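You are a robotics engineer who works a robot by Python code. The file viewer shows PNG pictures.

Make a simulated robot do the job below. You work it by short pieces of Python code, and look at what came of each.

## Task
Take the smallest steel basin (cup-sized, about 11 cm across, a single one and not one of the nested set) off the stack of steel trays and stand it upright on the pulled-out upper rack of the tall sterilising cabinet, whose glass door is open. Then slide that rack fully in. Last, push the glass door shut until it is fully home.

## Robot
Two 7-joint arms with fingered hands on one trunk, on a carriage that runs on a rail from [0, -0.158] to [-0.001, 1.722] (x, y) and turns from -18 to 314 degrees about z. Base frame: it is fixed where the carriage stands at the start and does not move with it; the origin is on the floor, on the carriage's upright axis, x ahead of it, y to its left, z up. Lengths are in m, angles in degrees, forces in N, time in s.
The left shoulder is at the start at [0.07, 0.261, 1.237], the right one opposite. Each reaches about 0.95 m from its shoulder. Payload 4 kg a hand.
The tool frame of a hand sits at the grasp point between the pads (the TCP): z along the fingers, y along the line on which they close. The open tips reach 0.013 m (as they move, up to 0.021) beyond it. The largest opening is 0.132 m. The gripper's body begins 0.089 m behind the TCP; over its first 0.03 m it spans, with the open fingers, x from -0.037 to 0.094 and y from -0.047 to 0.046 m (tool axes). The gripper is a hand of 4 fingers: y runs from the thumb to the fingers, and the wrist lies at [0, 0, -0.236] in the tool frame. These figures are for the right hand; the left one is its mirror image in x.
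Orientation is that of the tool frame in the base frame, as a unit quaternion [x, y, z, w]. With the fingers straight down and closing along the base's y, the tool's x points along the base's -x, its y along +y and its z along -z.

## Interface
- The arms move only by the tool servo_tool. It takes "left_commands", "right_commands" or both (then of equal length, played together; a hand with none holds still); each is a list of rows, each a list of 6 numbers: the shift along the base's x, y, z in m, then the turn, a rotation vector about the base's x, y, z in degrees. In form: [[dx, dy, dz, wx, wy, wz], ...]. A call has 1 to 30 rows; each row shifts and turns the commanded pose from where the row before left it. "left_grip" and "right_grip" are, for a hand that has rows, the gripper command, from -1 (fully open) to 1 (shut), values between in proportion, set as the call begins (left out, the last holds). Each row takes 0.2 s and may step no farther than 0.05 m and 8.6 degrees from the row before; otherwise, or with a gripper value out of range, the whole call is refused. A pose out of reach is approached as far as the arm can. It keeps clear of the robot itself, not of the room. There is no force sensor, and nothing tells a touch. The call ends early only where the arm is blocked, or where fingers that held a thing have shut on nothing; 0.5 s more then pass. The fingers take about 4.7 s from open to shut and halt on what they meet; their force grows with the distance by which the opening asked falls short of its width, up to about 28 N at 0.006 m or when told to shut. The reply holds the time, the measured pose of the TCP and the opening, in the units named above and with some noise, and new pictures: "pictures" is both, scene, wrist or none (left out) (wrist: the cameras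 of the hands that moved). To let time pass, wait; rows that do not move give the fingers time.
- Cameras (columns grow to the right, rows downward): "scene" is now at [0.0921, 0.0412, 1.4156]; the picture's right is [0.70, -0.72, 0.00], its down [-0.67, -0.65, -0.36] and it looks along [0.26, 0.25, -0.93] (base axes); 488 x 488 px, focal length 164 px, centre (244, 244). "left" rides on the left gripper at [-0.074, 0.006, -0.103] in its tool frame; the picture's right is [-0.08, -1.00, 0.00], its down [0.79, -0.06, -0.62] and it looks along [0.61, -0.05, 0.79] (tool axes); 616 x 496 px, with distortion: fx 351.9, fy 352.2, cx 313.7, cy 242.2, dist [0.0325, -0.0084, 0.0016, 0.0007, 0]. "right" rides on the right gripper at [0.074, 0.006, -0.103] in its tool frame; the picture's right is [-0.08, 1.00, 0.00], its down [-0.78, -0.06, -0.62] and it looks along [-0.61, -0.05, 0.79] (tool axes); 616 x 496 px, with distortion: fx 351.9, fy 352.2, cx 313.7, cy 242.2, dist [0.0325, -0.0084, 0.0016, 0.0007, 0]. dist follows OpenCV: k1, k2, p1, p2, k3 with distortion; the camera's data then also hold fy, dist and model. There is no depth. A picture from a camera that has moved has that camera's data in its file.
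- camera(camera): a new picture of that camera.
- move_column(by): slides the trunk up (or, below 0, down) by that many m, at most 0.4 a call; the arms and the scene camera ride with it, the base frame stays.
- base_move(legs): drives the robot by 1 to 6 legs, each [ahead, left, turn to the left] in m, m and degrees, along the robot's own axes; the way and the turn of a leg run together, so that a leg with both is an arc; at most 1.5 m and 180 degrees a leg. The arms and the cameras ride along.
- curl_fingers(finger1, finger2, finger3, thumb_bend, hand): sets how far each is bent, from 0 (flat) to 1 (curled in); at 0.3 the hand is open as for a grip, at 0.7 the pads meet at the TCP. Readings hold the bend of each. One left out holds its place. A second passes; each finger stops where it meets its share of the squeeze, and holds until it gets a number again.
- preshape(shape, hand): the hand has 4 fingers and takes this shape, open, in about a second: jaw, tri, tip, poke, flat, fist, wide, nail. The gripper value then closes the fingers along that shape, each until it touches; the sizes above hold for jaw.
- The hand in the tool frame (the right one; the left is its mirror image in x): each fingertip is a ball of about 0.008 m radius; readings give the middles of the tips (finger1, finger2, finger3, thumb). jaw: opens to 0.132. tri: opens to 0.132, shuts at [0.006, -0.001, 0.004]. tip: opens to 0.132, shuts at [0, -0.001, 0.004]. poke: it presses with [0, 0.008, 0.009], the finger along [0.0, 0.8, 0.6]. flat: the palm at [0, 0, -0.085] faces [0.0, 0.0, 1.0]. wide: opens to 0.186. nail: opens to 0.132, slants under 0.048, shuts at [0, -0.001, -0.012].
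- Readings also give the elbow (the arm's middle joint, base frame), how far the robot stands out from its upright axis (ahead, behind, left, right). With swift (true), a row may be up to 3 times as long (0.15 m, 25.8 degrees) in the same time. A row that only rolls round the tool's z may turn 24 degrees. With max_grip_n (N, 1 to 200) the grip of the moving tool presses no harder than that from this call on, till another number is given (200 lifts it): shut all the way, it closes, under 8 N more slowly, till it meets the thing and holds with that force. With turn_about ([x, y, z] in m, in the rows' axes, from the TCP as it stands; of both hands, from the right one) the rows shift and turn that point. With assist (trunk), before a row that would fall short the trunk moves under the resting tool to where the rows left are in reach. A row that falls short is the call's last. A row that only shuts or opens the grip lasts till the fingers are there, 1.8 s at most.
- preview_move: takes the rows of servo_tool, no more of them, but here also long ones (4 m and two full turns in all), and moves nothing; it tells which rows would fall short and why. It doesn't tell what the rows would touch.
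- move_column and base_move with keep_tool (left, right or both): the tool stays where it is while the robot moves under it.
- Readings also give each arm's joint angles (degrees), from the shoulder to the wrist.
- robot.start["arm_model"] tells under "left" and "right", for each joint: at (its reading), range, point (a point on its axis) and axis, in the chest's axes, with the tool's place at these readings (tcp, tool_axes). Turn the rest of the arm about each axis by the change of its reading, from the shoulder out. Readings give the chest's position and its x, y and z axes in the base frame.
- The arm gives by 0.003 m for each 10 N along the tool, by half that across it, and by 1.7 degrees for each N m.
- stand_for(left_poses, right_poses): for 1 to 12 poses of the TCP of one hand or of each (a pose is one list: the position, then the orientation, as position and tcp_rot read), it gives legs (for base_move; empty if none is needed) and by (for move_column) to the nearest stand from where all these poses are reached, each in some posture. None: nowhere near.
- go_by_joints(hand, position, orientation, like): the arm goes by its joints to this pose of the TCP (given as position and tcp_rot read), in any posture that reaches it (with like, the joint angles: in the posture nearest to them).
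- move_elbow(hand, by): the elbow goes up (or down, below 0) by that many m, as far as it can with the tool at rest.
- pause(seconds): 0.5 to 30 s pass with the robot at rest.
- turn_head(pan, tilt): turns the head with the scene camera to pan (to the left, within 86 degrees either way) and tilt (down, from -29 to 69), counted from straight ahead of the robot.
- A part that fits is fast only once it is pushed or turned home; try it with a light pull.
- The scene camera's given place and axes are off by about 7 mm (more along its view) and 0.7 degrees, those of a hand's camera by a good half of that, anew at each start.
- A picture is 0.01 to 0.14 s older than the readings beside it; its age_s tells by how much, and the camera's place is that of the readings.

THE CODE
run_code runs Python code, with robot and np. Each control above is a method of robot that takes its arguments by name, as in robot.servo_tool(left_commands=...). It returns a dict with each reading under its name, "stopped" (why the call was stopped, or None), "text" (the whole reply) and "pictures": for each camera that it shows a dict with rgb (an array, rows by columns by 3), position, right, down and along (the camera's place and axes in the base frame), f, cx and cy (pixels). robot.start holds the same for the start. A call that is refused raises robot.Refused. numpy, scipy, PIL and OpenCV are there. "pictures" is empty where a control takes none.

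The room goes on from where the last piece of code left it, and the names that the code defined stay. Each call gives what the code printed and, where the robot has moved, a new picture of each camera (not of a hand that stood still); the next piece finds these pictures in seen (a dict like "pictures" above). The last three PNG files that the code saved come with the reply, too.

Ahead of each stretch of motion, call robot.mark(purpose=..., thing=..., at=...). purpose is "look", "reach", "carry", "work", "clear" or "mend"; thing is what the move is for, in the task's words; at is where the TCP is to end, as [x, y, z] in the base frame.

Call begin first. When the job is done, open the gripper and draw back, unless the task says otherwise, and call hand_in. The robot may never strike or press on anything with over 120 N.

Request:
begin()

```text
The code runs in /workdir/runs/start0.
time_s: 0.0
left_position: [0.3958, 0.4702, 1.1166]
left_tcp_rot: [0.0, 1.0, 0.0, 0.0]
left_opening: 0.132
left_shape: jaw
left_bend: [0.3, 0.3, 0.3, 0.3]
left_fingertips: [[-0.0228, 0.0741, 0.0048], [0.0004, 0.0748, 0.005], [0.0232, 0.0742, 0.0046], [0.0005, -0.0757, 0.0038]]
left_joint angles: [45.8, 81.2, -21.6, 109.5, -87.6, 115.2, -64.9]
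left_elbow: [0.1388, 0.6284, 1.2064]
right_position: [0.6843, -0.0694, 1.1525]
right_tcp_rot: [0.0, 1.0, 0.0, -0.001]
right_opening: 0.1319
right_shape: jaw
right_bend: [0.3, 0.3, 0.3, 0.3]
right_fingertips: [[0.0235, 0.0737, 0.0051], [-0.0003, 0.0739, 0.0064], [-0.0224, 0.0745, 0.005], [0.0, -0.0747, 0.0037]]
right_joint angles: [90.3, 6.3, -62.6, 66.7, 78.7, -115.2, -32.0]
right_elbow: [0.4407, -0.2753, 1.2542]
trunk travel left (down, up): [-0.715, 0.225]
robot x, y, heading: [0.0015, -0.002, -0.2]
stands out: [0.733, 0.218, 1.932, 0.368]
chest position: [-0.0007, -0.0003, 1.2373]
chest axes: [[1.0, 0.0, 0.0], [0.0, 1.0, 0.0], [0.0, 0.0, 1.0]]
head pan, tilt: [44.3, 68.8]
at 0 s; pictures: scene, right, left
```

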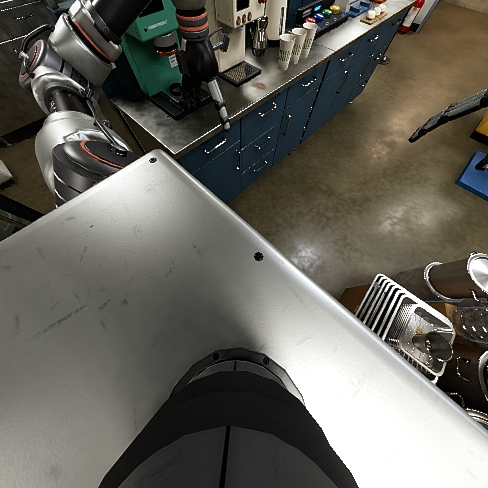

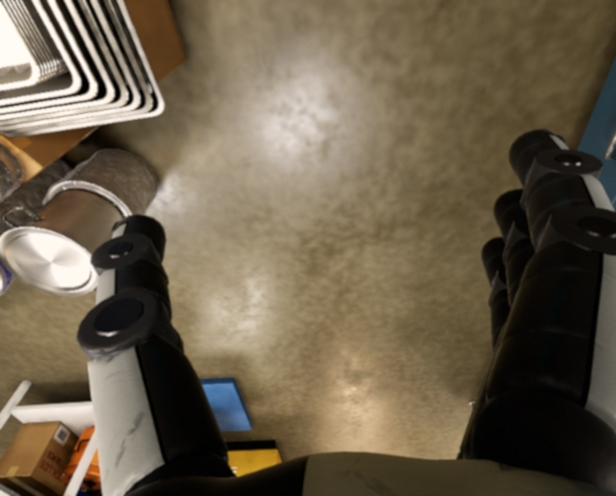

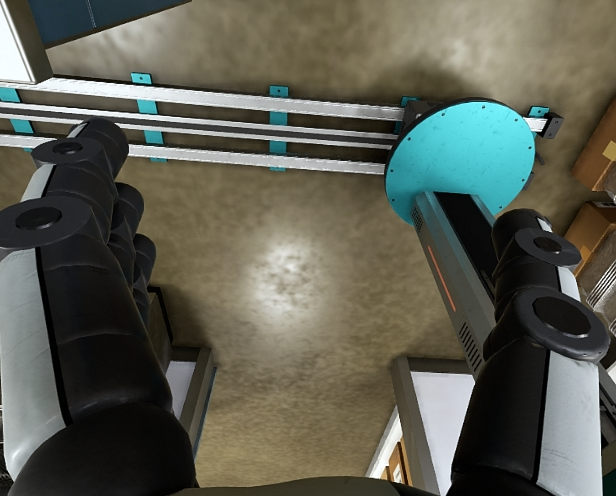

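```python
import json
for k,v in robot.start.items():
    if k not in ('pictures','text'): print(k, v)
for k,p in robot.start['pictures'].items():
    print(k,{a:(b if a!='rgb' else b.shape) for a,b in p.items()})
print([m for m in dir(robot) if not m.startswith('_')])
```

```text
stopped None
time_s 0.0
left_position [0.3958, 0.4702, 1.1166]
left_tcp_rot [0.0, 1.0, 0.0, 0.0]
left_opening 0.132
left_shape jaw
left_bend [0.3, 0.3, 0.3, 0.3]
left_fingertips [[-0.0228, 0.0741, 0.0048], [0.0004, 0.0748, 0.005], [0.0232, 0.0742, 0.0046], [0.0005, -0.0757, 0.0038]]
left_joint angles [45.8, 81.2, -21.6, 109.5, -87.6, 115.2, -64.9]
left_elbow [0.1388, 0.6284, 1.2064]
right_position [0.6843, -0.0694, 1.1525]
right_tcp_rot [0.0, 1.0, 0.0, -0.001]
right_opening 0.1319
right_shape jaw
right_bend [0.3, 0.3, 0.3, 0.3]
right_fingertips [[0.0235, 0.0737, 0.0051], [-0.0003, 0.0739, 0.0064], [-0.0224, 0.0745, 0.005], [0.0, -0.0747, 0.0037]]
right_joint angles [90.3, 6.3, -62.6, 66.7, 78.7, -115.2, -32.0]
right_elbow [0.4407, -0.2753, 1.2542]
trunk travel left (down, up) [-0.715, 0.225]
robot x, y, heading [0.0015, -0.002, -0.2]
stands out [0.733, 0.218, 1.932, 0.368]
chest position [-0.0007, -0.0003, 1.2373]
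chest axes [[1.0, 0.0, 0.0], [0.0, 1.0, 0.0], [0.0, 0.0, 1.0]]
head pan, tilt [44.3, 68.8]
arm_model {'left': {'at': [45.79, 81.19, -21.56, 109.54, -87.63, 115.16, -64.95], 'range': [[-66.0, 170.0], [-23.0, 147.0], [-147.0, 147.0], [2.0, 144.0], [-164.0, 164.0], [-115.0, 115.0], [-172.0, 172.0]], 'point': [[0.07, 0.1879, 0.0], [0.07, 0.261, 0.0], [0.0823, 0.3715, -0.0119], [0.1394, 0.6274, -0.0268], [0.2388, 0.6155, 0.0193], [0.3956, 0.4706, 0.1148], [0.3956, 0.4706, 0.0598]], 'axis': [[0.0, -1.0, 0.0], [0.6973, 0.0, 0.7168], [-0.1098, -0.9882, 0.1068], [0.4024, -0.1424, -0.9043], [-0.8198, 0.3836, -0.4252], [0.4237, 0.9058, 0.0002], [-0.0002, -0.0002, 1.0]], 'slides': [False, False, False, False, False, False, False], 'tcp': [0.3956, 0.4707, -0.1215], 'tool_axes': [[-1.0, 0.0003, -0.0002], [0.0003, 1.0, 0.0002], [0.0002, 0.0002, -1.0]]}, 'right': {'at': [90.32, 6.34, -62.62, 66.72, 78.73, -115.16, -32.05], 'range': [[-66.0, 170.0], [-23.0, 147.0], [-147.0, 147.0], [2.0, 144.0], [-164.0, 164.0], [-115.0, 115.0], [-172.0, 172.0]], 'point': [[0.07, -0.188, 0.0], [0.07, -0.2611, 0.0], [0.1811, -0.2734, 0.0006], [0.4433, -0.2746, 0.0165], [0.5215, -0.2076, 0.0559], [0.6844, -0.0696, 0.1514], [0.6844, -0.0696, 0.0964]], 'axis': [[0.0, -1.0, 0.0], [0.0056, 0.0, -1.0], [0.9939, -0.1105, 0.0055], [-0.0558, -0.4571, 0.8877], [0.4805, 0.767, 0.4252], [0.8474, -0.5309, 0.0], [0.0, 0.0, -1.0]], 'slides': [False, False, False, False, False, False, False], 'tcp': [0.6844, -0.0696, -0.0849], 'tool_axes': [[-1.0, 0.0004, 0.0], [0.0004, 1.0, 0.0], [0.0, 0.0, -1.0]]}}
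scene {'position': array([0.0921, 0.0412, 1.4156]), 'right': array([ 0.6987, -0.7154,  0.    ]), 'down': array([-0.6668, -0.6513, -0.3624]), 'along': array([ 0.2592,  0.2532, -0.932 ]), 'f': 163.5, 'cx': 244.0, 'cy': 244.0, 'age_s': 0.051, 'rgb': (488, 488, 3)}
right {'position': array([ 0.61  , -0.0654,  1.2549]), 'right': array([7.72e-02, 9.97e-01, 4.00e-04]), 'down': array([ 0.7848, -0.061 ,  0.6167]), 'along': array([ 0.615 , -0.0473, -0.7871]), 'f': 351.9, 'cx': 313.7, 'cy': 242.2, 'fy': 352.2, 'dist': array([ 0.0325, -0.0084,  0.0016,  0.0007,  0.    ]), 'model': 'radial', 'age_s': 0.04, 'rgb': (496, 616, 3)}
left {'position': array([0.4692, 0.4766, 1.2187]), 'right': array([ 7.69e-02, -9.97e-01,  3.00e-04]), 'down': array([-0.7851, -0.0604,  0.6165]), 'along': array([-0.6146, -0.0475, -0.7874]), 'f': 351.9, 'cx': 313.7, 'cy': 242.2, 'fy': 352.2, 'dist': array([ 0.0325, -0.0084,  0.0016,  0.0007,  0.    ]), 'model': 'radial', 'age_s': 0.032, 'rgb': (496, 616, 3)}
['Refused', 'start']
at 0 s; pictures: none, as the robot has not moved
```

```python
from PIL import Image
import cv2
from scipy.spatial.transform import Rotation as R
def save(p,name,scale=2,crop=None):
    im=Image.fromarray(np.asarray(p['rgb']).astype(np.uint8))
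    if crop: im=im.crop(crop)
    im=im.resize((int(im.width*scale),int(im.height*scale)),Image.LANCZOS)
    im.save(name)
def ray(p,u,v):
    if 'dist' in p and p.get('dist') is not None:
        K=np.array([[p['f'],0,p['cx']],[0,p['fy'],p['cy']],[0,0,1]])
        x,y=cv2.undistortPoints(np.array([[[u,v]]],float),K,np.array(p['dist']))[0,0]
    else:
        x=(u-p['cx'])/p['f'];y=(v-p['cy'])/p['f']
    d=np.array(p['along'])+x*np.array(p['right'])+y*np.array(p['down'])
    return np.array(p['position']),d/np.linalg.norm(d)
def hit(p,u,v,ax,val):
    o,d=ray(p,u,v); return o+d*(val-o[ax])/d[ax]
def proj(p,X):
    X=np.atleast_2d(np.array(X,float))-p['position']
    c=np.stack([X@p['right'],X@p['down'],X@p['along']],1)
    if p.get('dist') is not None:
        K=np.array([[p['f'],0,p['cx']],[0,p['fy'],p['cy']],[0,0,1]])
        return cv2.projectPoints(c,np.zeros(3),np.zeros(3),K,np.array(p['dist']))[0][:,0]
    return np.stack([c[:,0]/c[:,2]*p['f']+p['cx'],c[:,1]/c[:,2]*p['f']+p['cy']],1)
def tri(obs):
    A=np.zeros((3,3));b=np.zeros(3);rs=[]
    for p,u,v in obs:
        o,d=ray(p,u,v);M=np.eye(3)-np.outer(d,d);A+=M;b+=M@o;rs.append((o,M))
    X=np.linalg.solve(A,b)
    return X,[round(float(np.linalg.norm(M@(X-o))),4) for o,M in rs]
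np.set_printoptions(precision=4,suppress=True)
P={}
P['s0']=robot.start['pictures']['scene'];P['r0']=robot.start['pictures']['right'];P['l0']=robot.start['pictures']['left']
robot.mark(purpose="look",thing="stack of steel trays",at=[0.6843,-0.0694,1.1525])
r=robot.turn_head(pan=-65,tilt=35)
P['s1']=r['pictures']['scene']
save(P['s1'],'a.png',2)
print(r['text'])
```

```text
time_s: 2.3
left_position: [0.3958, 0.4702, 1.1166]
left_tcp_rot: [0.0, 1.0, 0.0, 0.0]
left_opening: 0.132
left_shape: jaw
left_bend: [0.3, 0.3, 0.3, 0.3]
left_fingertips: [[-0.0228, 0.0741, 0.0048], [0.0004, 0.0748, 0.005], [0.0232, 0.0742, 0.0046], [0.0005, -0.0757, 0.0038]]
left_joint angles: [45.8, 81.2, -21.6, 109.5, -87.6, 115.2, -64.9]
left_elbow: [0.1388, 0.6284, 1.2064]
right_position: [0.6844, -0.0694, 1.1525]
right_tcp_rot: [0.0, 1.0, 0.0, -0.001]
right_opening: 0.1319
right_shape: jaw
right_bend: [0.3, 0.3, 0.3, 0.3]
right_fingertips: [[0.0235, 0.0737, 0.0051], [-0.0003, 0.0739, 0.0064], [-0.0224, 0.0745, 0.005], [0.0, -0.0747, 0.0037]]
right_joint angles: [90.3, 6.3, -62.6, 66.7, 78.7, -115.2, -32.0]
right_elbow: [0.4407, -0.2753, 1.2542]
trunk travel left (down, up): [-0.715, 0.225]
robot x, y, heading: [0.0015, -0.002, -0.2]
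stands out: [0.733, 0.219, 1.932, 0.368]
chest position: [-0.0007, -0.0003, 1.2373]
chest axes: [[1.0, 0.0, 0.0], [0.0, 1.0, 0.0], [0.0, 0.0, 1.0]]
head pan, tilt: [-65.1, 35.1]
at 2 s; pictures: scene, a.png
```

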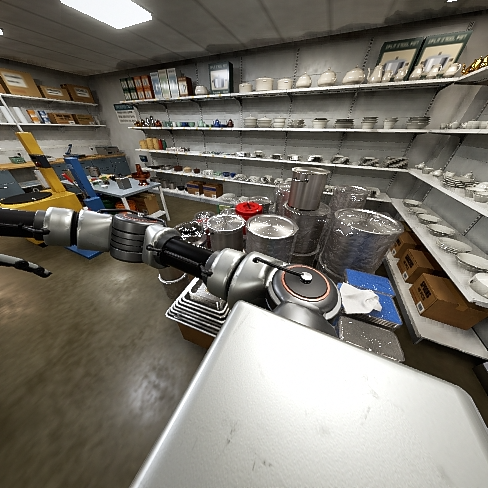

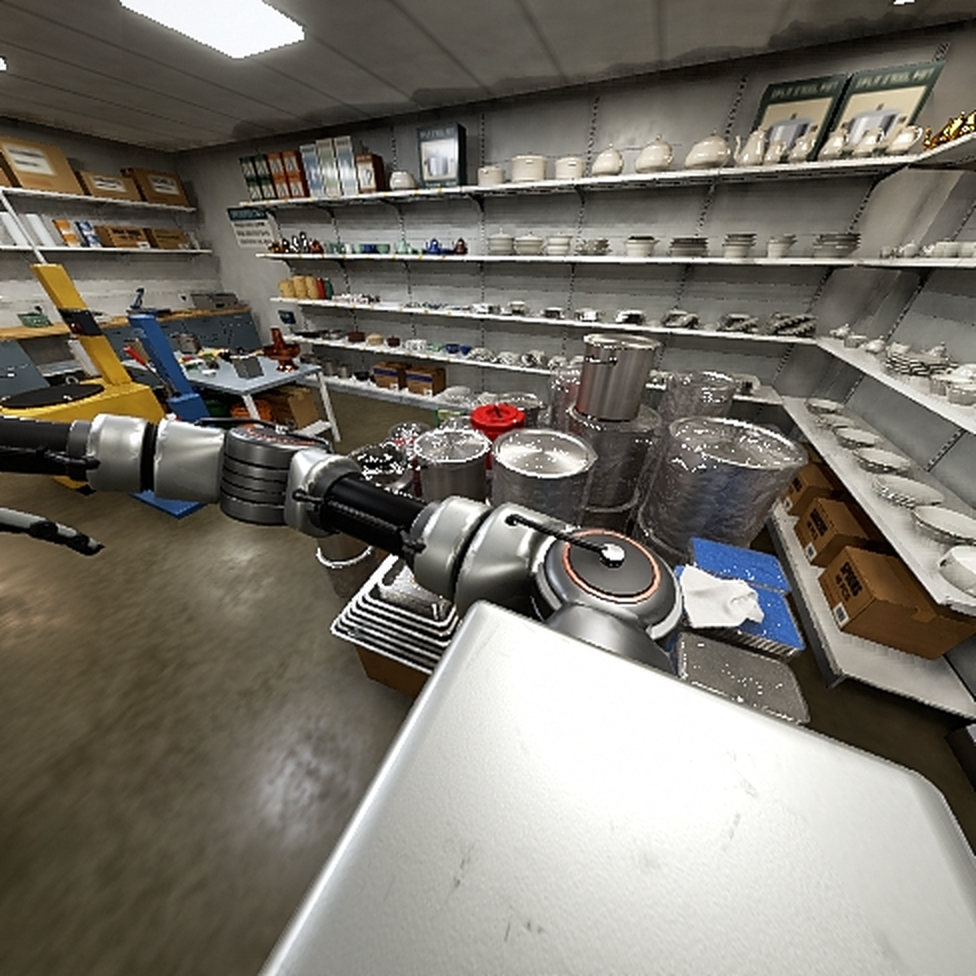

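```python
robot.mark(purpose="look",thing="sterilising cabinet",at=[0.6843,-0.0694,1.1525])
r=robot.turn_head(pan=86,tilt=20)
P['s2']=r['pictures']['scene']
save(P['s2'],'a.png',2)
save(P['s0'],'b.png',5,(320,230,488,440))
save(P['l0'],'c.png',2)
```

```text
at 5 s; pictures: scene, a.png, b.png, c.png
```

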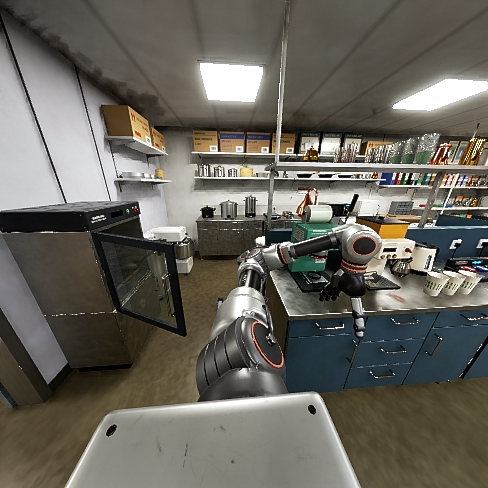

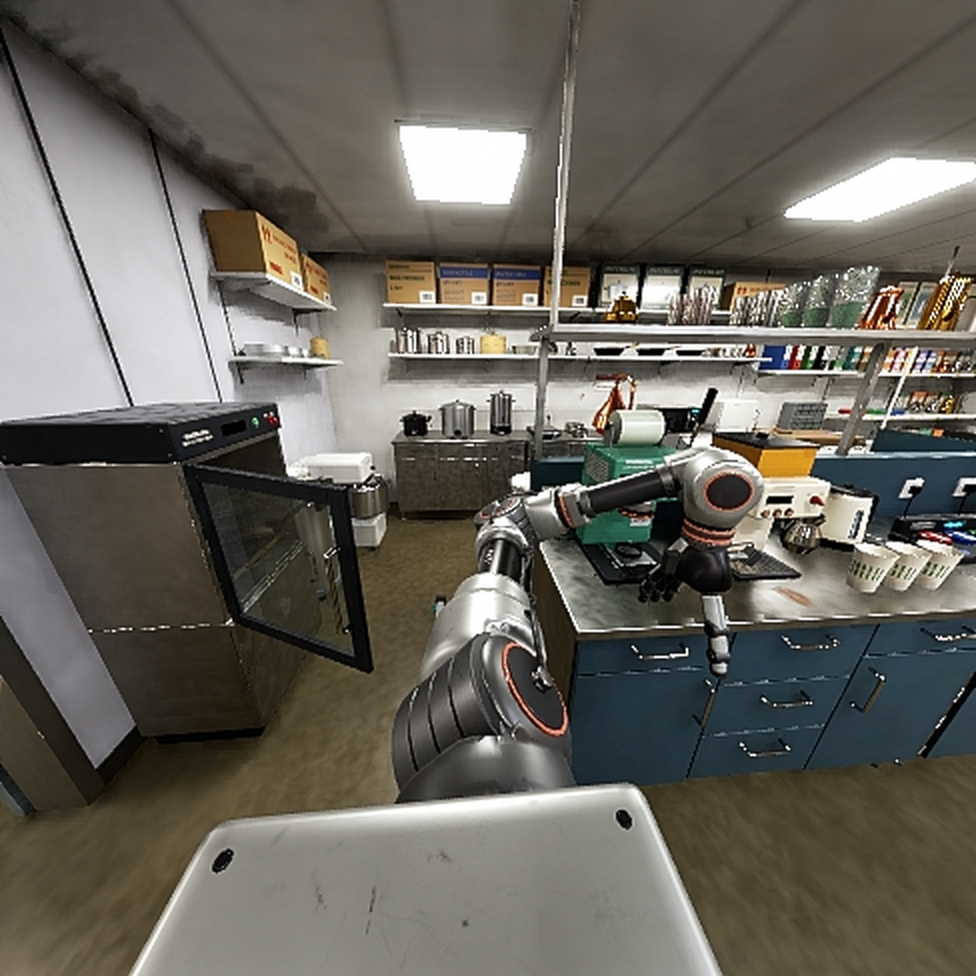

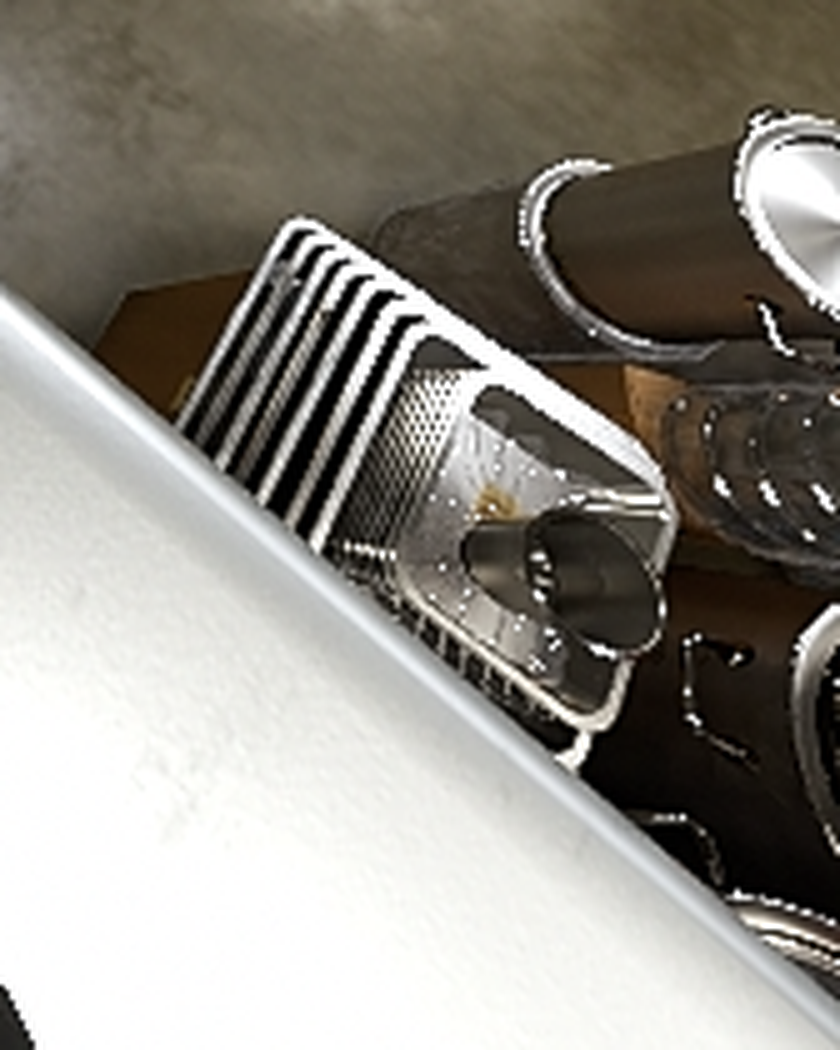

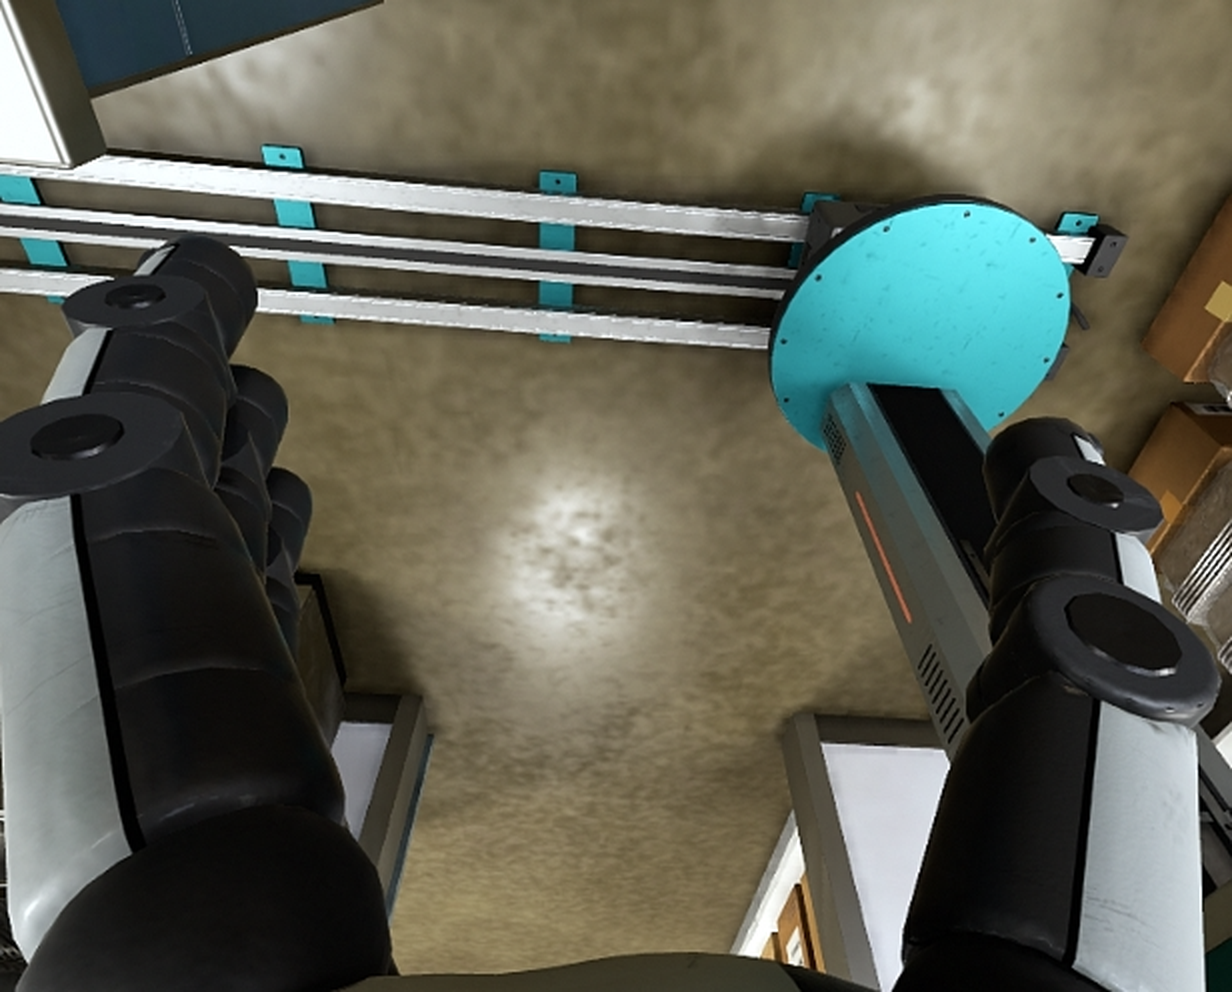

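```python
s2=P['s2']
print({k:v for k,v in s2.items() if k!='rgb'})
print({k:v for k,v in P['s1'].items() if k!='rgb'})
for n,(u,v) in dict(cab_fl_front=(262,736),cab_fl_back=(157,742),wall=(100,785),doorframe=(90,807),counter=(572,785),counter2=(800,772),railend=(440,610),far=(400,520)).items():
    print(n,hit(s2,u/2,v/2,2,0))
save(s2,'a.png',5,(0,180,220,390))
save(s2,'b.png',5,(230,170,450,400))
for n,(u,v) in dict(cabfl=(322,577),wall=(345,690),frame=(420,700),frame2=(795,715),box=(1145,345),box2=(1175,405),counter=(90,97),cnt2=(380,2)).items():
    print(n,hit(P['l0'],u/2,v/2,2,0))
```

```text
{'position': array([0.057 , 0.1006, 1.488 ]), 'right': array([ 0.9975, -0.0704,  0.    ]), 'down': array([-0.024 , -0.3404, -0.94  ]), 'along': array([ 0.0662,  0.9376, -0.3413]), 'f': 163.5, 'cx': 244.0, 'cy': 244.0, 'age_s': 0.029}
{'position': array([ 0.0899, -0.0859,  1.4621]), 'right': array([-0.9068, -0.4215,  0.    ]), 'down': array([-0.2422,  0.521 , -0.8185]), 'along': array([ 0.345 , -0.7422, -0.5745]), 'f': 163.5, 'cx': 244.0, 'cy': 244.0, 'age_s': 0.028}
cab_fl_front [-0.8483  1.1283  0.    ]
cab_fl_back [-1.2792  1.1345  0.    ]
wall [-1.3614  0.9871  0.    ]
doorframe [-1.3281  0.918   0.    ]
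counter [0.4313 0.8606 0.    ]
counter2 [1.3386 0.8394 0.    ]
railend [-0.1348  1.8658  0.    ]
far [-0.6456  3.2712  0.    ]
cabfl [-0.8235  1.1225  0.    ]
wall [-1.2759  1.1411  0.    ]
frame [-1.3093  0.9361  0.    ]
frame2 [-1.299  -0.1524  0.    ]
box [-0.075  -0.5396  0.    ]
box2 [-0.1971 -0.6666  0.    ]
counter [0.2003 1.2733 0.    ]
cnt2 [0.3579 0.8202 0.    ]
at 5 s; pictures: a.png, b.png
```

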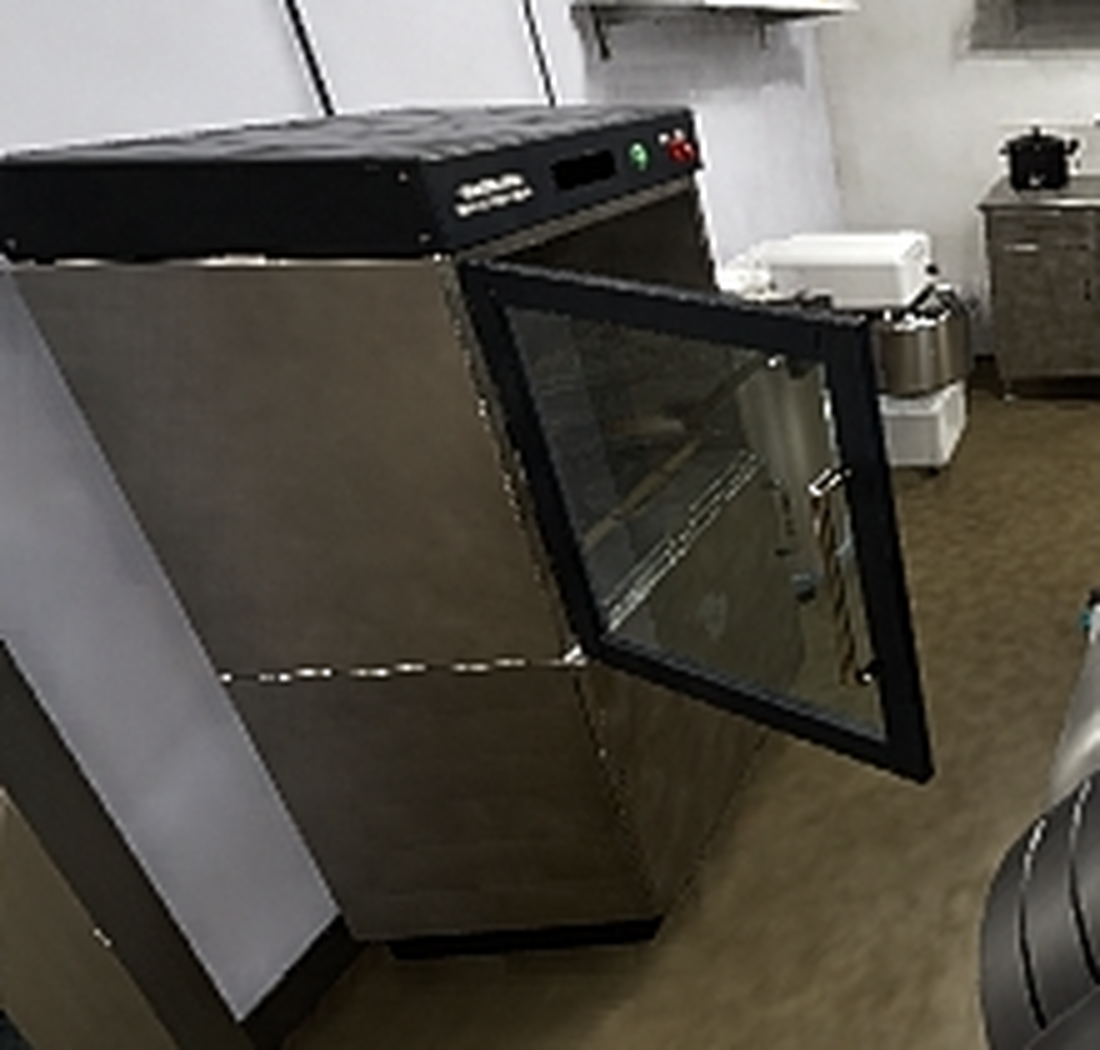

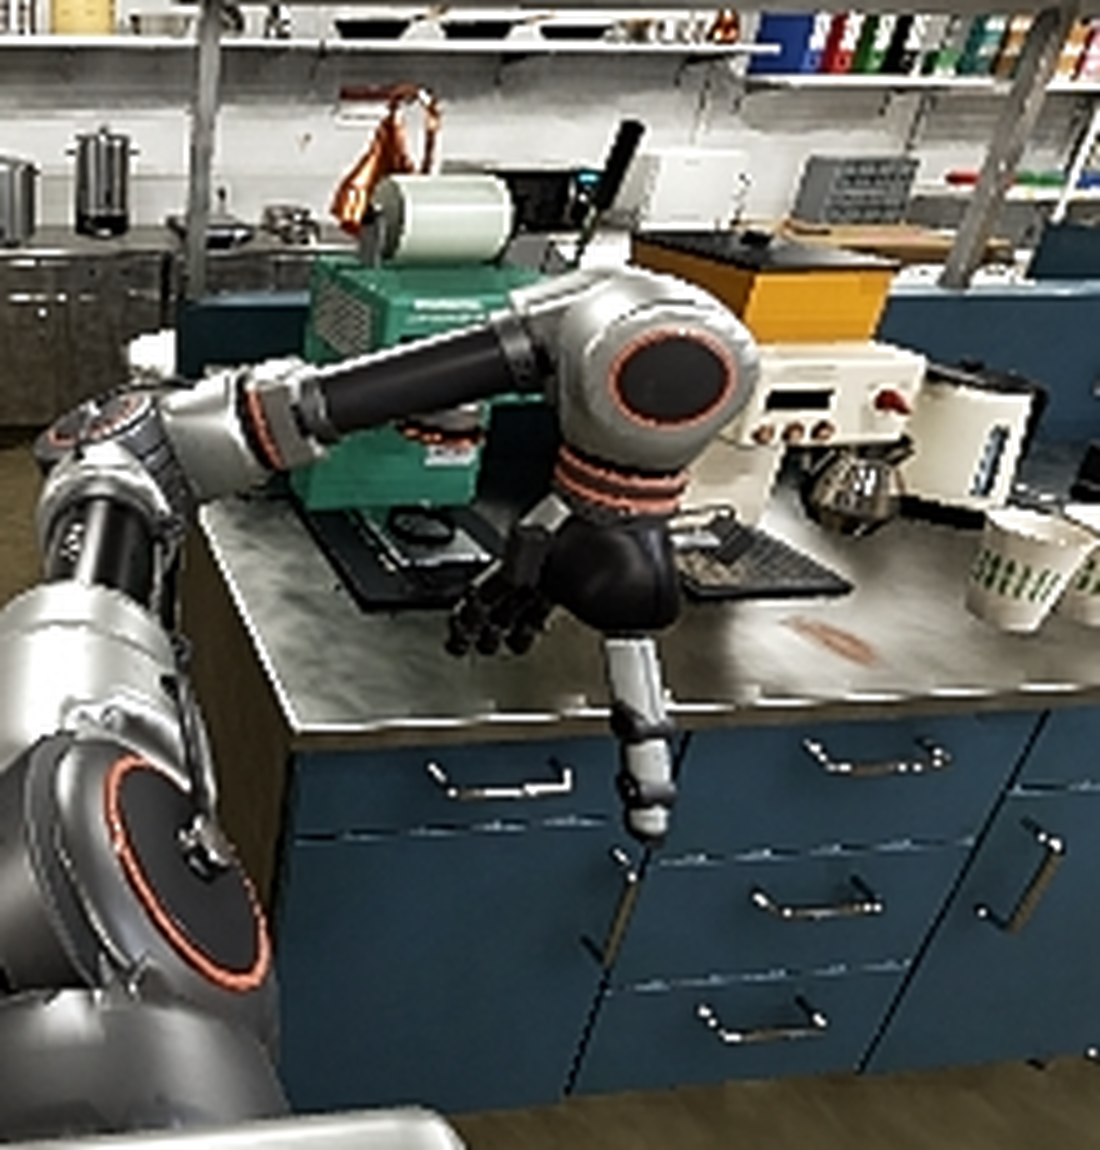

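```python
def A(u,v): return (u/5,180+v/5)
def B(u,v): return (230+u/5,170+v/5)
for n,uv in dict(top=(420,160),doortop=(460,262),doorbot=(585,655),sidetop=(445,260),sidemid=(570,660)).items():
    print(n,hit(s2,*A(*uv),1,1.11))
zt=hit(s2,*A(460,262),1,1.11)[2]; zb=hit(s2,*A(585,655),1,1.11)[2]
print('tip top',hit(s2,*A(868,315),2,zt),'tip bot',hit(s2,*A(932,778),2,zb))
print('far top',hit(s2,*A(692,108),0,-0.8))
print('counter corner',tri([(s2,*B(297,725)),(P['s0'],173,155),(P['l0'],35,83)]))
for n,uv in dict(c=(297,725),c2=(200,510),green=(305,505),mat=(360,608)).items():
    print(n,hit(s2,*B(*uv),2,0.9))
s0=P['s0']
def C(u,v): return (320+u/5,230+v/5)
for z in (0.7,0.8,0.9,1.0):
    a=hit(s0,*C(527,530),2,z);b=hit(s0,*C(660,635),2,z);c=hit(s0,*C(595,582),2,z)
    print(z,c,np.linalg.norm(a-b))
print('tray corner',tri([(s0,*C(295,217)),(P['r0'],163,112),(P['s1'],166,315)]))
save(P['s1'],'a.png',5,(140,160,410,370))
```

```text
top [-0.7945  1.11    1.34  ]
doortop [-0.7875  1.11    1.2181]
doorbot [-0.7934  1.11    0.6281]
sidetop [-0.8037  1.11    1.221 ]
sidemid [-0.816   1.11    0.6205]
tip top [-0.2351  0.8807  1.2181] tip bot [-0.2389  0.8652  0.6281]
far top [-0.8     1.7062  1.3418]
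counter corner (array([0.3459, 0.7616, 0.8353]), [0.0069, 0.0043, 0.0108])
c [0.3181 0.7049 0.9   ]
c2 [0.3154 1.1169 0.9   ]
green [0.4703 1.1204 0.9   ]
mat [0.452  0.8785 0.9   ]
0.7 [ 0.5088 -0.5811  0.7   ] 0.09857056236620182
0.8 [ 0.4506 -0.4942  0.8   ] 0.08479602877673818
0.9 [ 0.3923 -0.4072  0.9   ] 0.07102149518727449
1.0 [ 0.3341 -0.3202  1.    ] 0.057246961597810855
tray corner (array([ 0.8693, -0.454 ,  0.3597]), [0.0179, 0.007, 0.0145])
at 5 s; pictures: a.png
```

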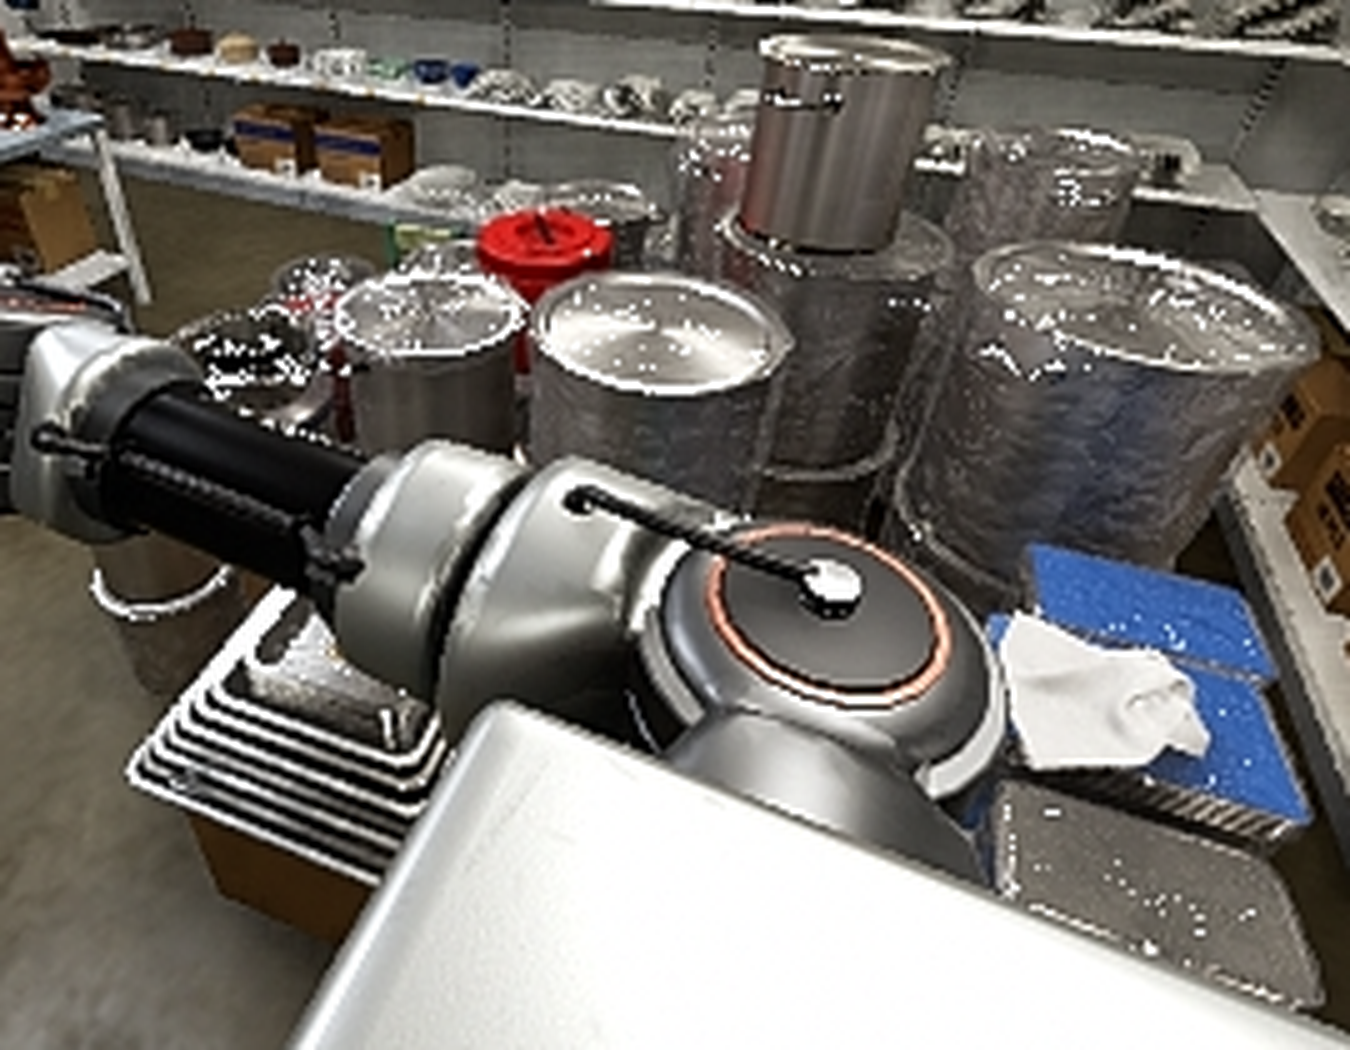

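```python
S=dict(robot.start)
def upd(r):
    global S
    S.update({k:v for k,v in r.items() if k not in('pictures','text')}); return r
def brief(r=None,hands=('left','right')):
    r=r or S
    print('t',r.get('time_s'),'stopped',r.get('stopped'),'base',r.get('robot x, y, heading'),'chest',r.get('chest position'))
    for h in hands:
        print(h,r.get(h+'_position'),r.get(h+'_tcp_rot'),'open',r.get(h+'_opening'),'q',r.get(h+'_joint angles'),'elbow',r.get(h+'_elbow'))
def pose(h): return np.array(S[h+'_position']),R.from_quat(S[h+'_tcp_rot'])
DOWN=R.from_quat([0,1,0,0])
def Rz(a): return R.from_euler('z',a,degrees=True)
def Ry(a): return R.from_euler('y',a,degrees=True)
def Rx(a): return R.from_euler('x',a,degrees=True)
def rows_from(poses):
    out=[]
    for (p0,r0),(p1,r1) in zip(poses[:-1],poses[1:]):
        out.append([float(x) for x in np.r_[p1-p0,(r1*r0.inv()).as_rotvec(degrees=True)]])
    return out
def prof(n):
    w=np.ones(n)
    if n>=4: w[0]=w[-1]=0.45
    if n>=7: w[1]=w[-2]=0.8
    return np.r_[0,np.cumsum(w)/w.sum()]
def seg(p0,r0,p1,r1,step=0.04,astep=7,n=None):
    p0=np.array(p0,float);p1=np.array(p1,float)
    rv=(r1*r0.inv()).as_rotvec(degrees=True);L=np.linalg.norm(p1-p0);An=np.linalg.norm(rv)
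    if n is None:
        n=1
        while np.diff(prof(n)).max()*L>step or np.diff(prof(n)).max()*An>astep: n+=1
    return [(p0+(p1-p0)*s,R.from_rotvec(rv*s,degrees=True)*r0) for s in prof(n)]
def line(h,p1,r1=None,**k):
    p0,r0=pose(h)
    return rows_from(seg(p0,r0,p1,r0 if r1 is None else r1,**k))
print(hit(s2,*A(770,360),1,1.67),hit(s2,*A(750,460),1,1.67),hit(s2,*A(610,620),1,1.15))
rows=line('right',[0.50,-0.52,1.0],Rz(-40)*DOWN)
print(len(rows))
print(robot.preview_move(right_commands=rows)['text'])
```

```text
[-0.7346  1.67    0.8547] [-0.8156  1.67    0.631 ] [-0.7762  1.15    0.6557]
15
every row is in reach
right fingertips at the last pose, as now bent (base frame): [[0.53, -0.449, 0.995], [0.547, -0.464, 0.995], [0.565, -0.478, 0.995], [0.451, -0.578, 0.996]]
at 5 s; pictures: scene
```

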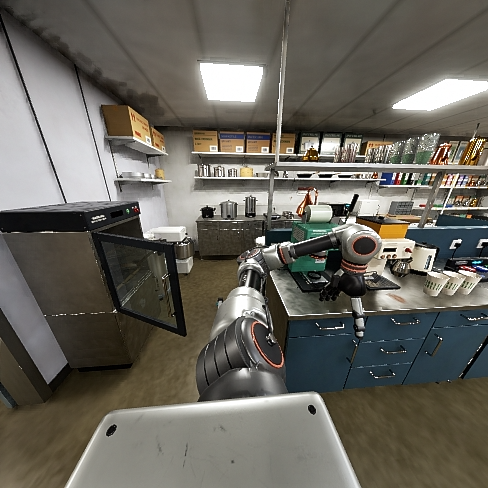

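```python
robot.mark(purpose="reach",thing="smallest steel basin",at=[0.48,-0.53,0.97])
r=upd(robot.servo_tool(right_commands=line('right',[0.48,-0.53,0.97],Rz(-40)*DOWN,step=0.048),pictures='wrist'))
brief()
P['r1']=r['pictures']['right']
save(P['r1'],'a.png',2)
```

```text
t 8.2 stopped None base [0.0015, -0.002, -0.2] chest [0.0003, 0.001, 1.234]
left [0.3958, 0.4703, 1.1166] [0.0, 1.0, 0.0, 0.0] open 0.132 q [46.6, 81.0, -21.9, 109.4, -87.6, 115.6, -64.9] elbow [0.1431, 0.6283, 1.2061]
right [0.4775, -0.5317, 0.9694] [0.341, 0.94, -0.001, 0.003] open 0.1319 q [81.6, 82.7, -85.7, 115.0, 87.1, -86.7, -17.8] elbow [0.1488, -0.6293, 1.2267]
at 8 s; pictures: scene, right, a.png
```

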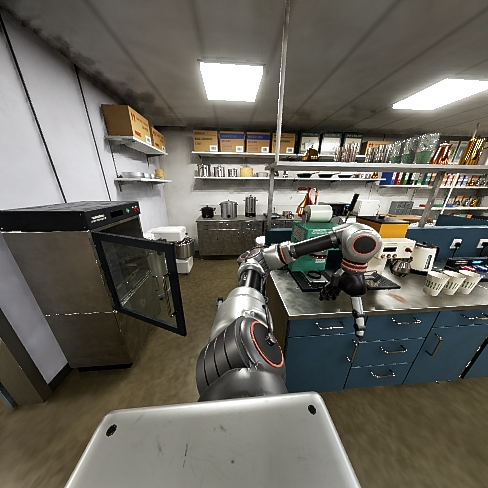

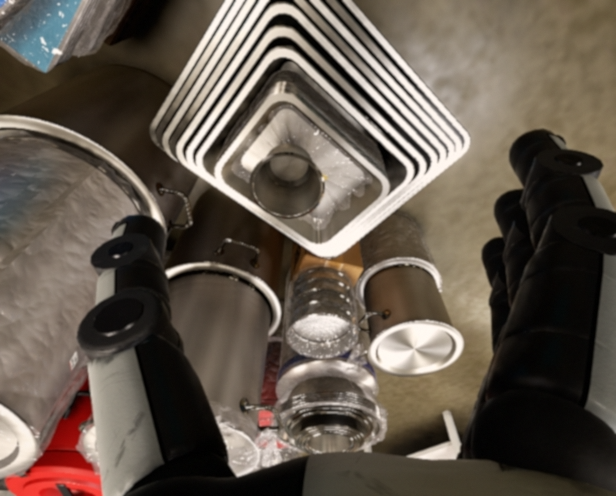

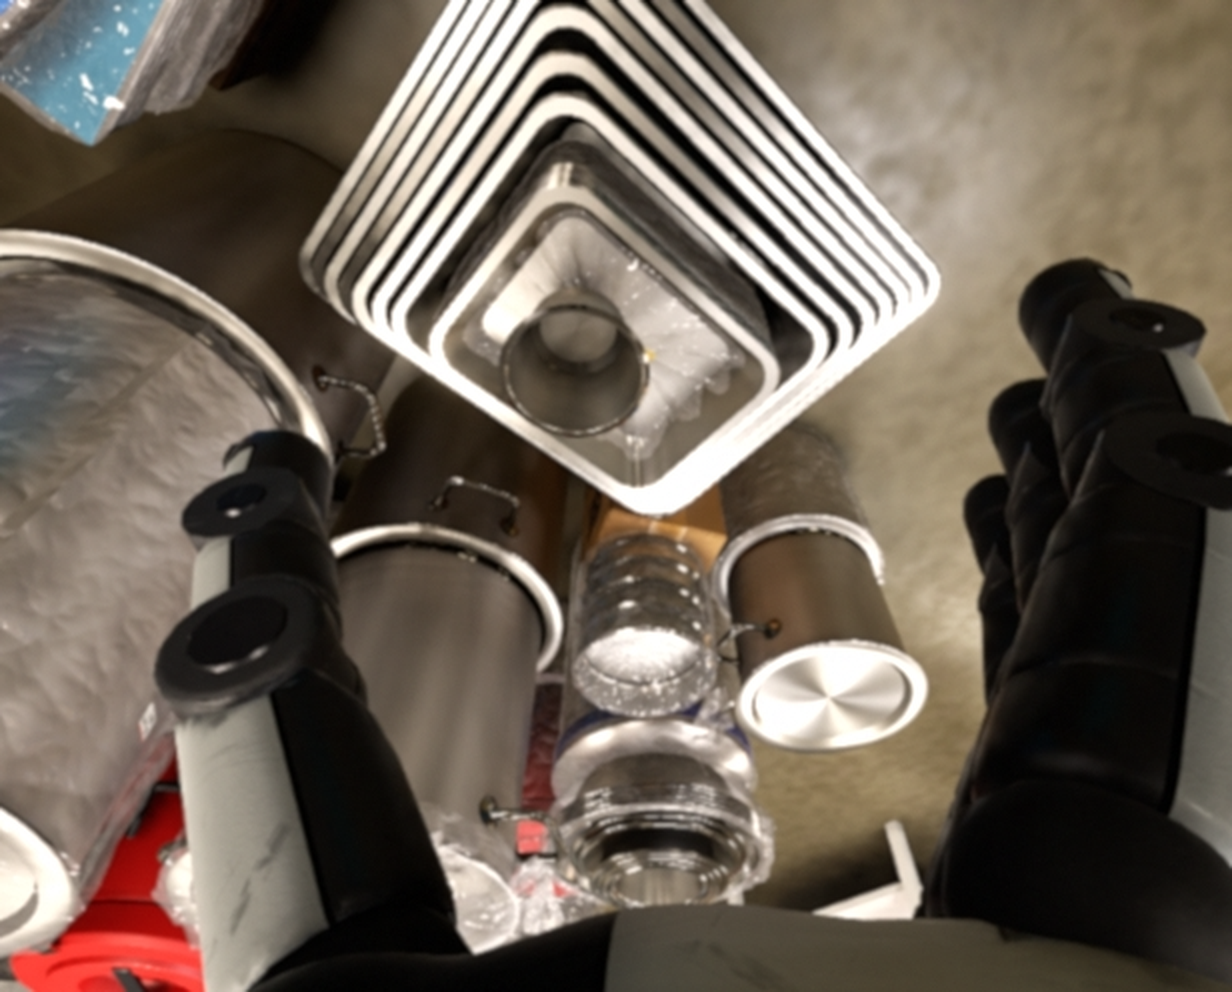

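```python
save(P['r1'],'a.png',8,(230,125,350,240))
save(P['s0'],'b.png',14,(400,315,470,380))
print(tri([(P['r1'],287.5,184.5),(s0,*C(595,582))]))
```

```text
(array([ 0.605 , -0.7208,  0.5383]), [0.0022, 0.0022])
at 8 s; pictures: a.png, b.png
```

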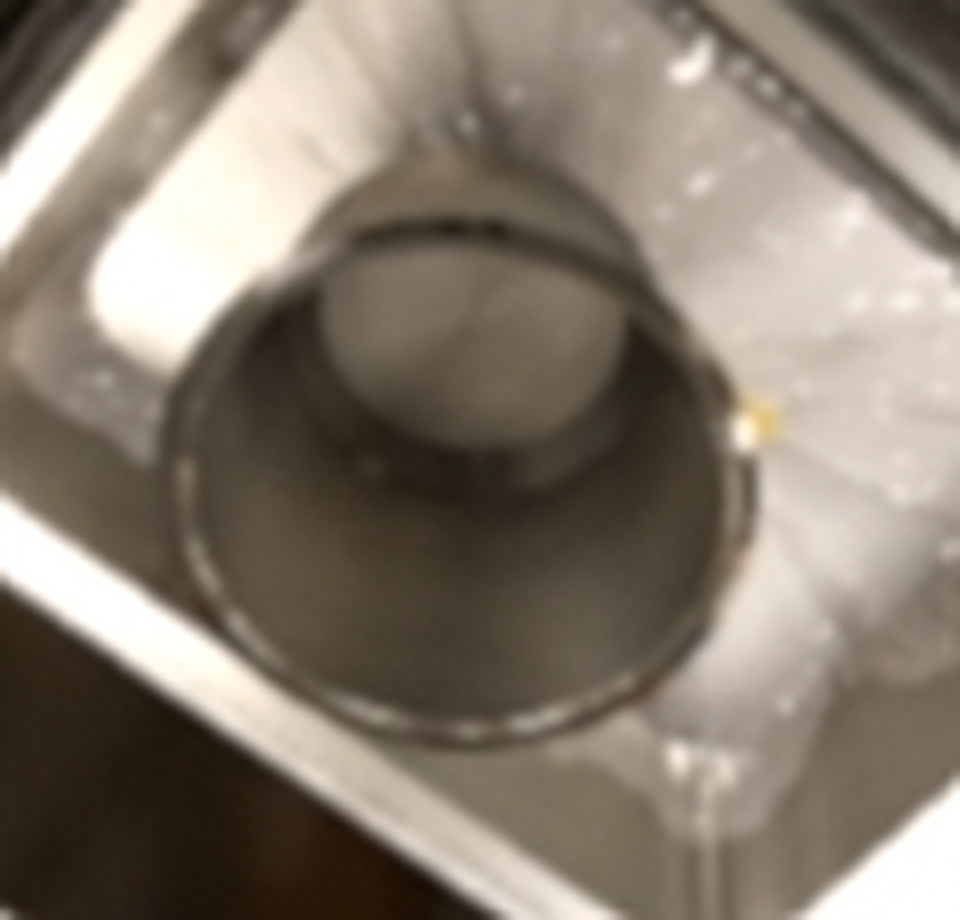

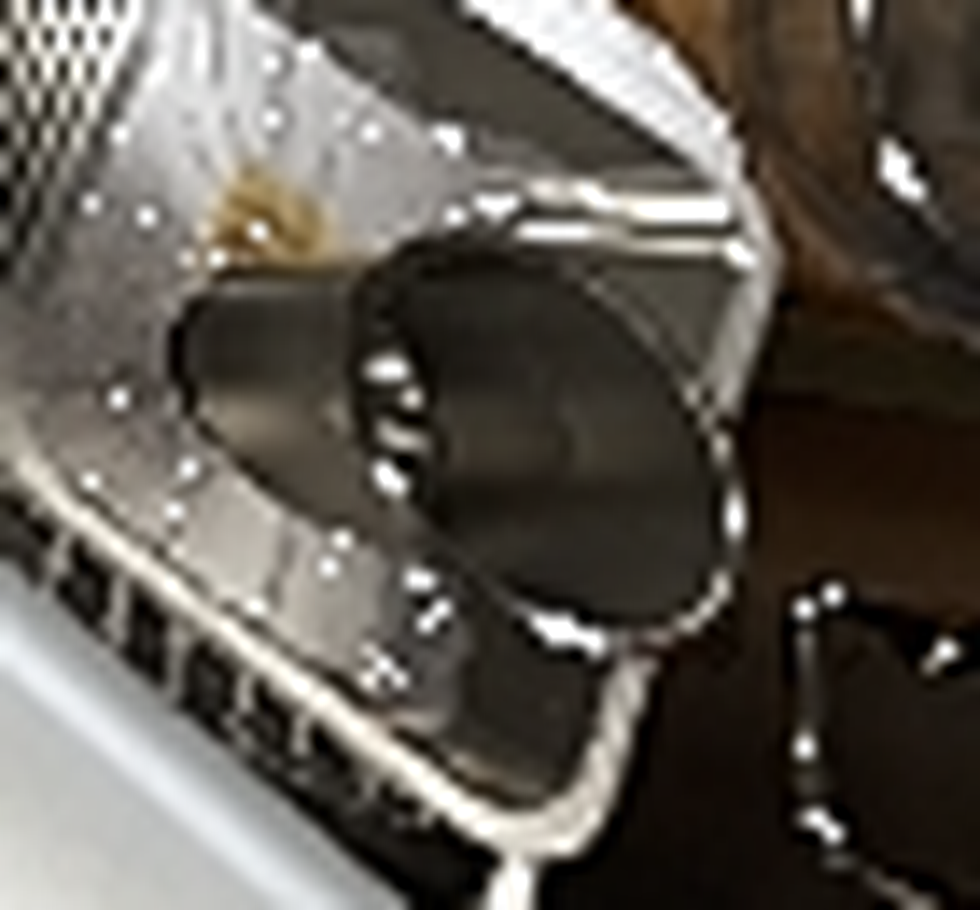

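```python
def circ(pts):
    pts=np.array(pts)[:,:2]
    Am=np.c_[2*pts,np.ones(len(pts))];b=(pts**2).sum(1)
    s=np.linalg.lstsq(Am,b,rcond=None)[0];r=np.sqrt(s[2]+s[0]**2+s[1]**2)
    return s[:2],2*r,np.std(np.linalg.norm(pts-s[:2],axis=1))
rim1=[(230+u/8,125+v/8) for u,v in [(160,460),(460,213),(760,495),(465,752),(225,645),(675,672),(640,283),(235,310)]]
for z in (0.53,0.55,0.57,0.59,0.61):
    print(z,circ([hit(P['r1'],u,v,2,z) for u,v in rim1]))
rim0=[(400+u/14,315+v/14) for u,v in [(350,330),(470,232),(745,520),(620,645),(430,545),(660,325)]]
for z in (0.53,0.55,0.57,0.59,0.61):
    print(z,circ([hit(s0,u,v,2,z) for u,v in rim0]))
bot=[(230+u/8,125+v/8) for u,v in [(322,305),(475,448),(626,320),(365,405),(580,412)]]
for z in (0.44,0.46,0.48,0.5):
    print(z,circ([hit(P['r1'],u,v,2,z) for u,v in bot]))
print(tri([(s0,*C(295,217)),(P['r0'],163,112),(P['r1'],470,142)]))
for z in (0.5,0.52):
  print([hit(P['r1'],u/2,v/2,2,z) for u,v in [(565,190),(432,350),(645,505),(780,380)]])
for z in (0.4,0.45):
  print(circ([hit(P['r1'],u/2,v/2,2,z) for u,v in [(0,230),(150,262),(270,350),(330,450)]]))
```

```text
0.53 (array([ 0.6143, -0.7283]), np.float64(0.13103237544351), np.float64(0.0009550298234660684))
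0.55 (array([ 0.6073, -0.7192]), np.float64(0.12619723243820183), np.float64(0.0009197888705706242))
0.57 (array([ 0.6004, -0.71  ]), np.float64(0.12136208943291589), np.float64(0.000884547917675229))
0.59 (array([ 0.5934, -0.7008]), np.float64(0.11652694642762355), np.float64(0.0008493069647797836))
0.61 (array([ 0.5864, -0.6917]), np.float64(0.11169180342231307), np.float64(0.0008140660118843418))
0.53 (array([ 0.6098, -0.7279]), np.float64(0.12094204021687842), np.float64(0.0006743263135770696))
0.55 (array([ 0.5981, -0.7105]), np.float64(0.1182107384956373), np.float64(0.0006590976253752582))
0.57 (array([ 0.5864, -0.6932]), np.float64(0.11547943677439819), np.float64(0.0006438689371734128))
0.59 (array([ 0.5747, -0.6758]), np.float64(0.11274813505313858), np.float64(0.0006286402489716001))
0.61 (array([ 0.563 , -0.6584]), np.float64(0.1100168333318963), np.float64(0.0006134115607697704))
0.44 (array([ 0.6121, -0.7289]), np.float64(0.07403675755891259), np.float64(0.00027051556684504647))
0.46 (array([ 0.6062, -0.721 ]), np.float64(0.0716938221931148), np.float64(0.00026195494764109944))
0.48 (array([ 0.6003, -0.7131]), np.float64(0.06935088682734601), np.float64(0.0002533943284371589))
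0.5 (array([ 0.5944, -0.7053]), np.float64(0.06700795146153303), np.float64(0.0002448337092331869))
(array([ 0.8695, -0.4556,  0.3475]), [0.011, 0.0108, 0.0047])
[array([ 0.5075, -0.6279,  0.5   ]), array([ 0.5172, -0.8151,  0.5   ]), array([ 0.7834, -0.803 ,  0.5   ]), array([ 0.7606, -0.6094,  0.5   ])]
[array([ 0.5046, -0.6227,  0.52  ]), array([ 0.514 , -0.8033,  0.52  ]), array([ 0.7709, -0.7917,  0.52  ]), array([ 0.7489, -0.6049,  0.52  ])]
(array([ 0.3511, -1.2158]), np.float64(0.4628812525782095), np.float64(0.0014527804244130226))
(array([ 0.3566, -1.161 ]), np.float64(0.428440683189947), np.float64(0.0013446866428347007))
at 8 s; pictures: none, as the robot has not moved
```

```python
def toolcam(p,pos,rot):
    q=dict(p);Ri=rot.inv()
    q['position']=Ri.apply(np.array(p['position'])-pos)
    for k in('right','down','along'): q[k]=Ri.apply(np.array(p[k]))
    return q
tc=toolcam(P['r1'],*pose('right'))
for n,uv,x in [('f1 dip',(570,160),0.034),('f1 pip',(598,226),0.035),('th dip',(120,250),0.011),('th pip',(118,315),0.012)]:
    print(n,hit(tc,*uv,0,x))
q=list((Rz(-40)*DOWN).as_quat())
print(robot.stand_for(right_poses=[[0.6,-0.71,0.54]+q,[0.6,-0.71,0.72]+q])['text'])
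```

```text
f1 dip [ 0.034   0.0601 -0.0296]
f1 pip [ 0.035   0.0502 -0.055 ]
th dip [ 0.011  -0.0557 -0.0223]
th pip [ 0.012  -0.0441 -0.0484]
legs: [[0.0001, -0.1555, 0.0], [0.0, 0.0, 15.0]]
by: -0.4
at 8 s; pictures: scene
```

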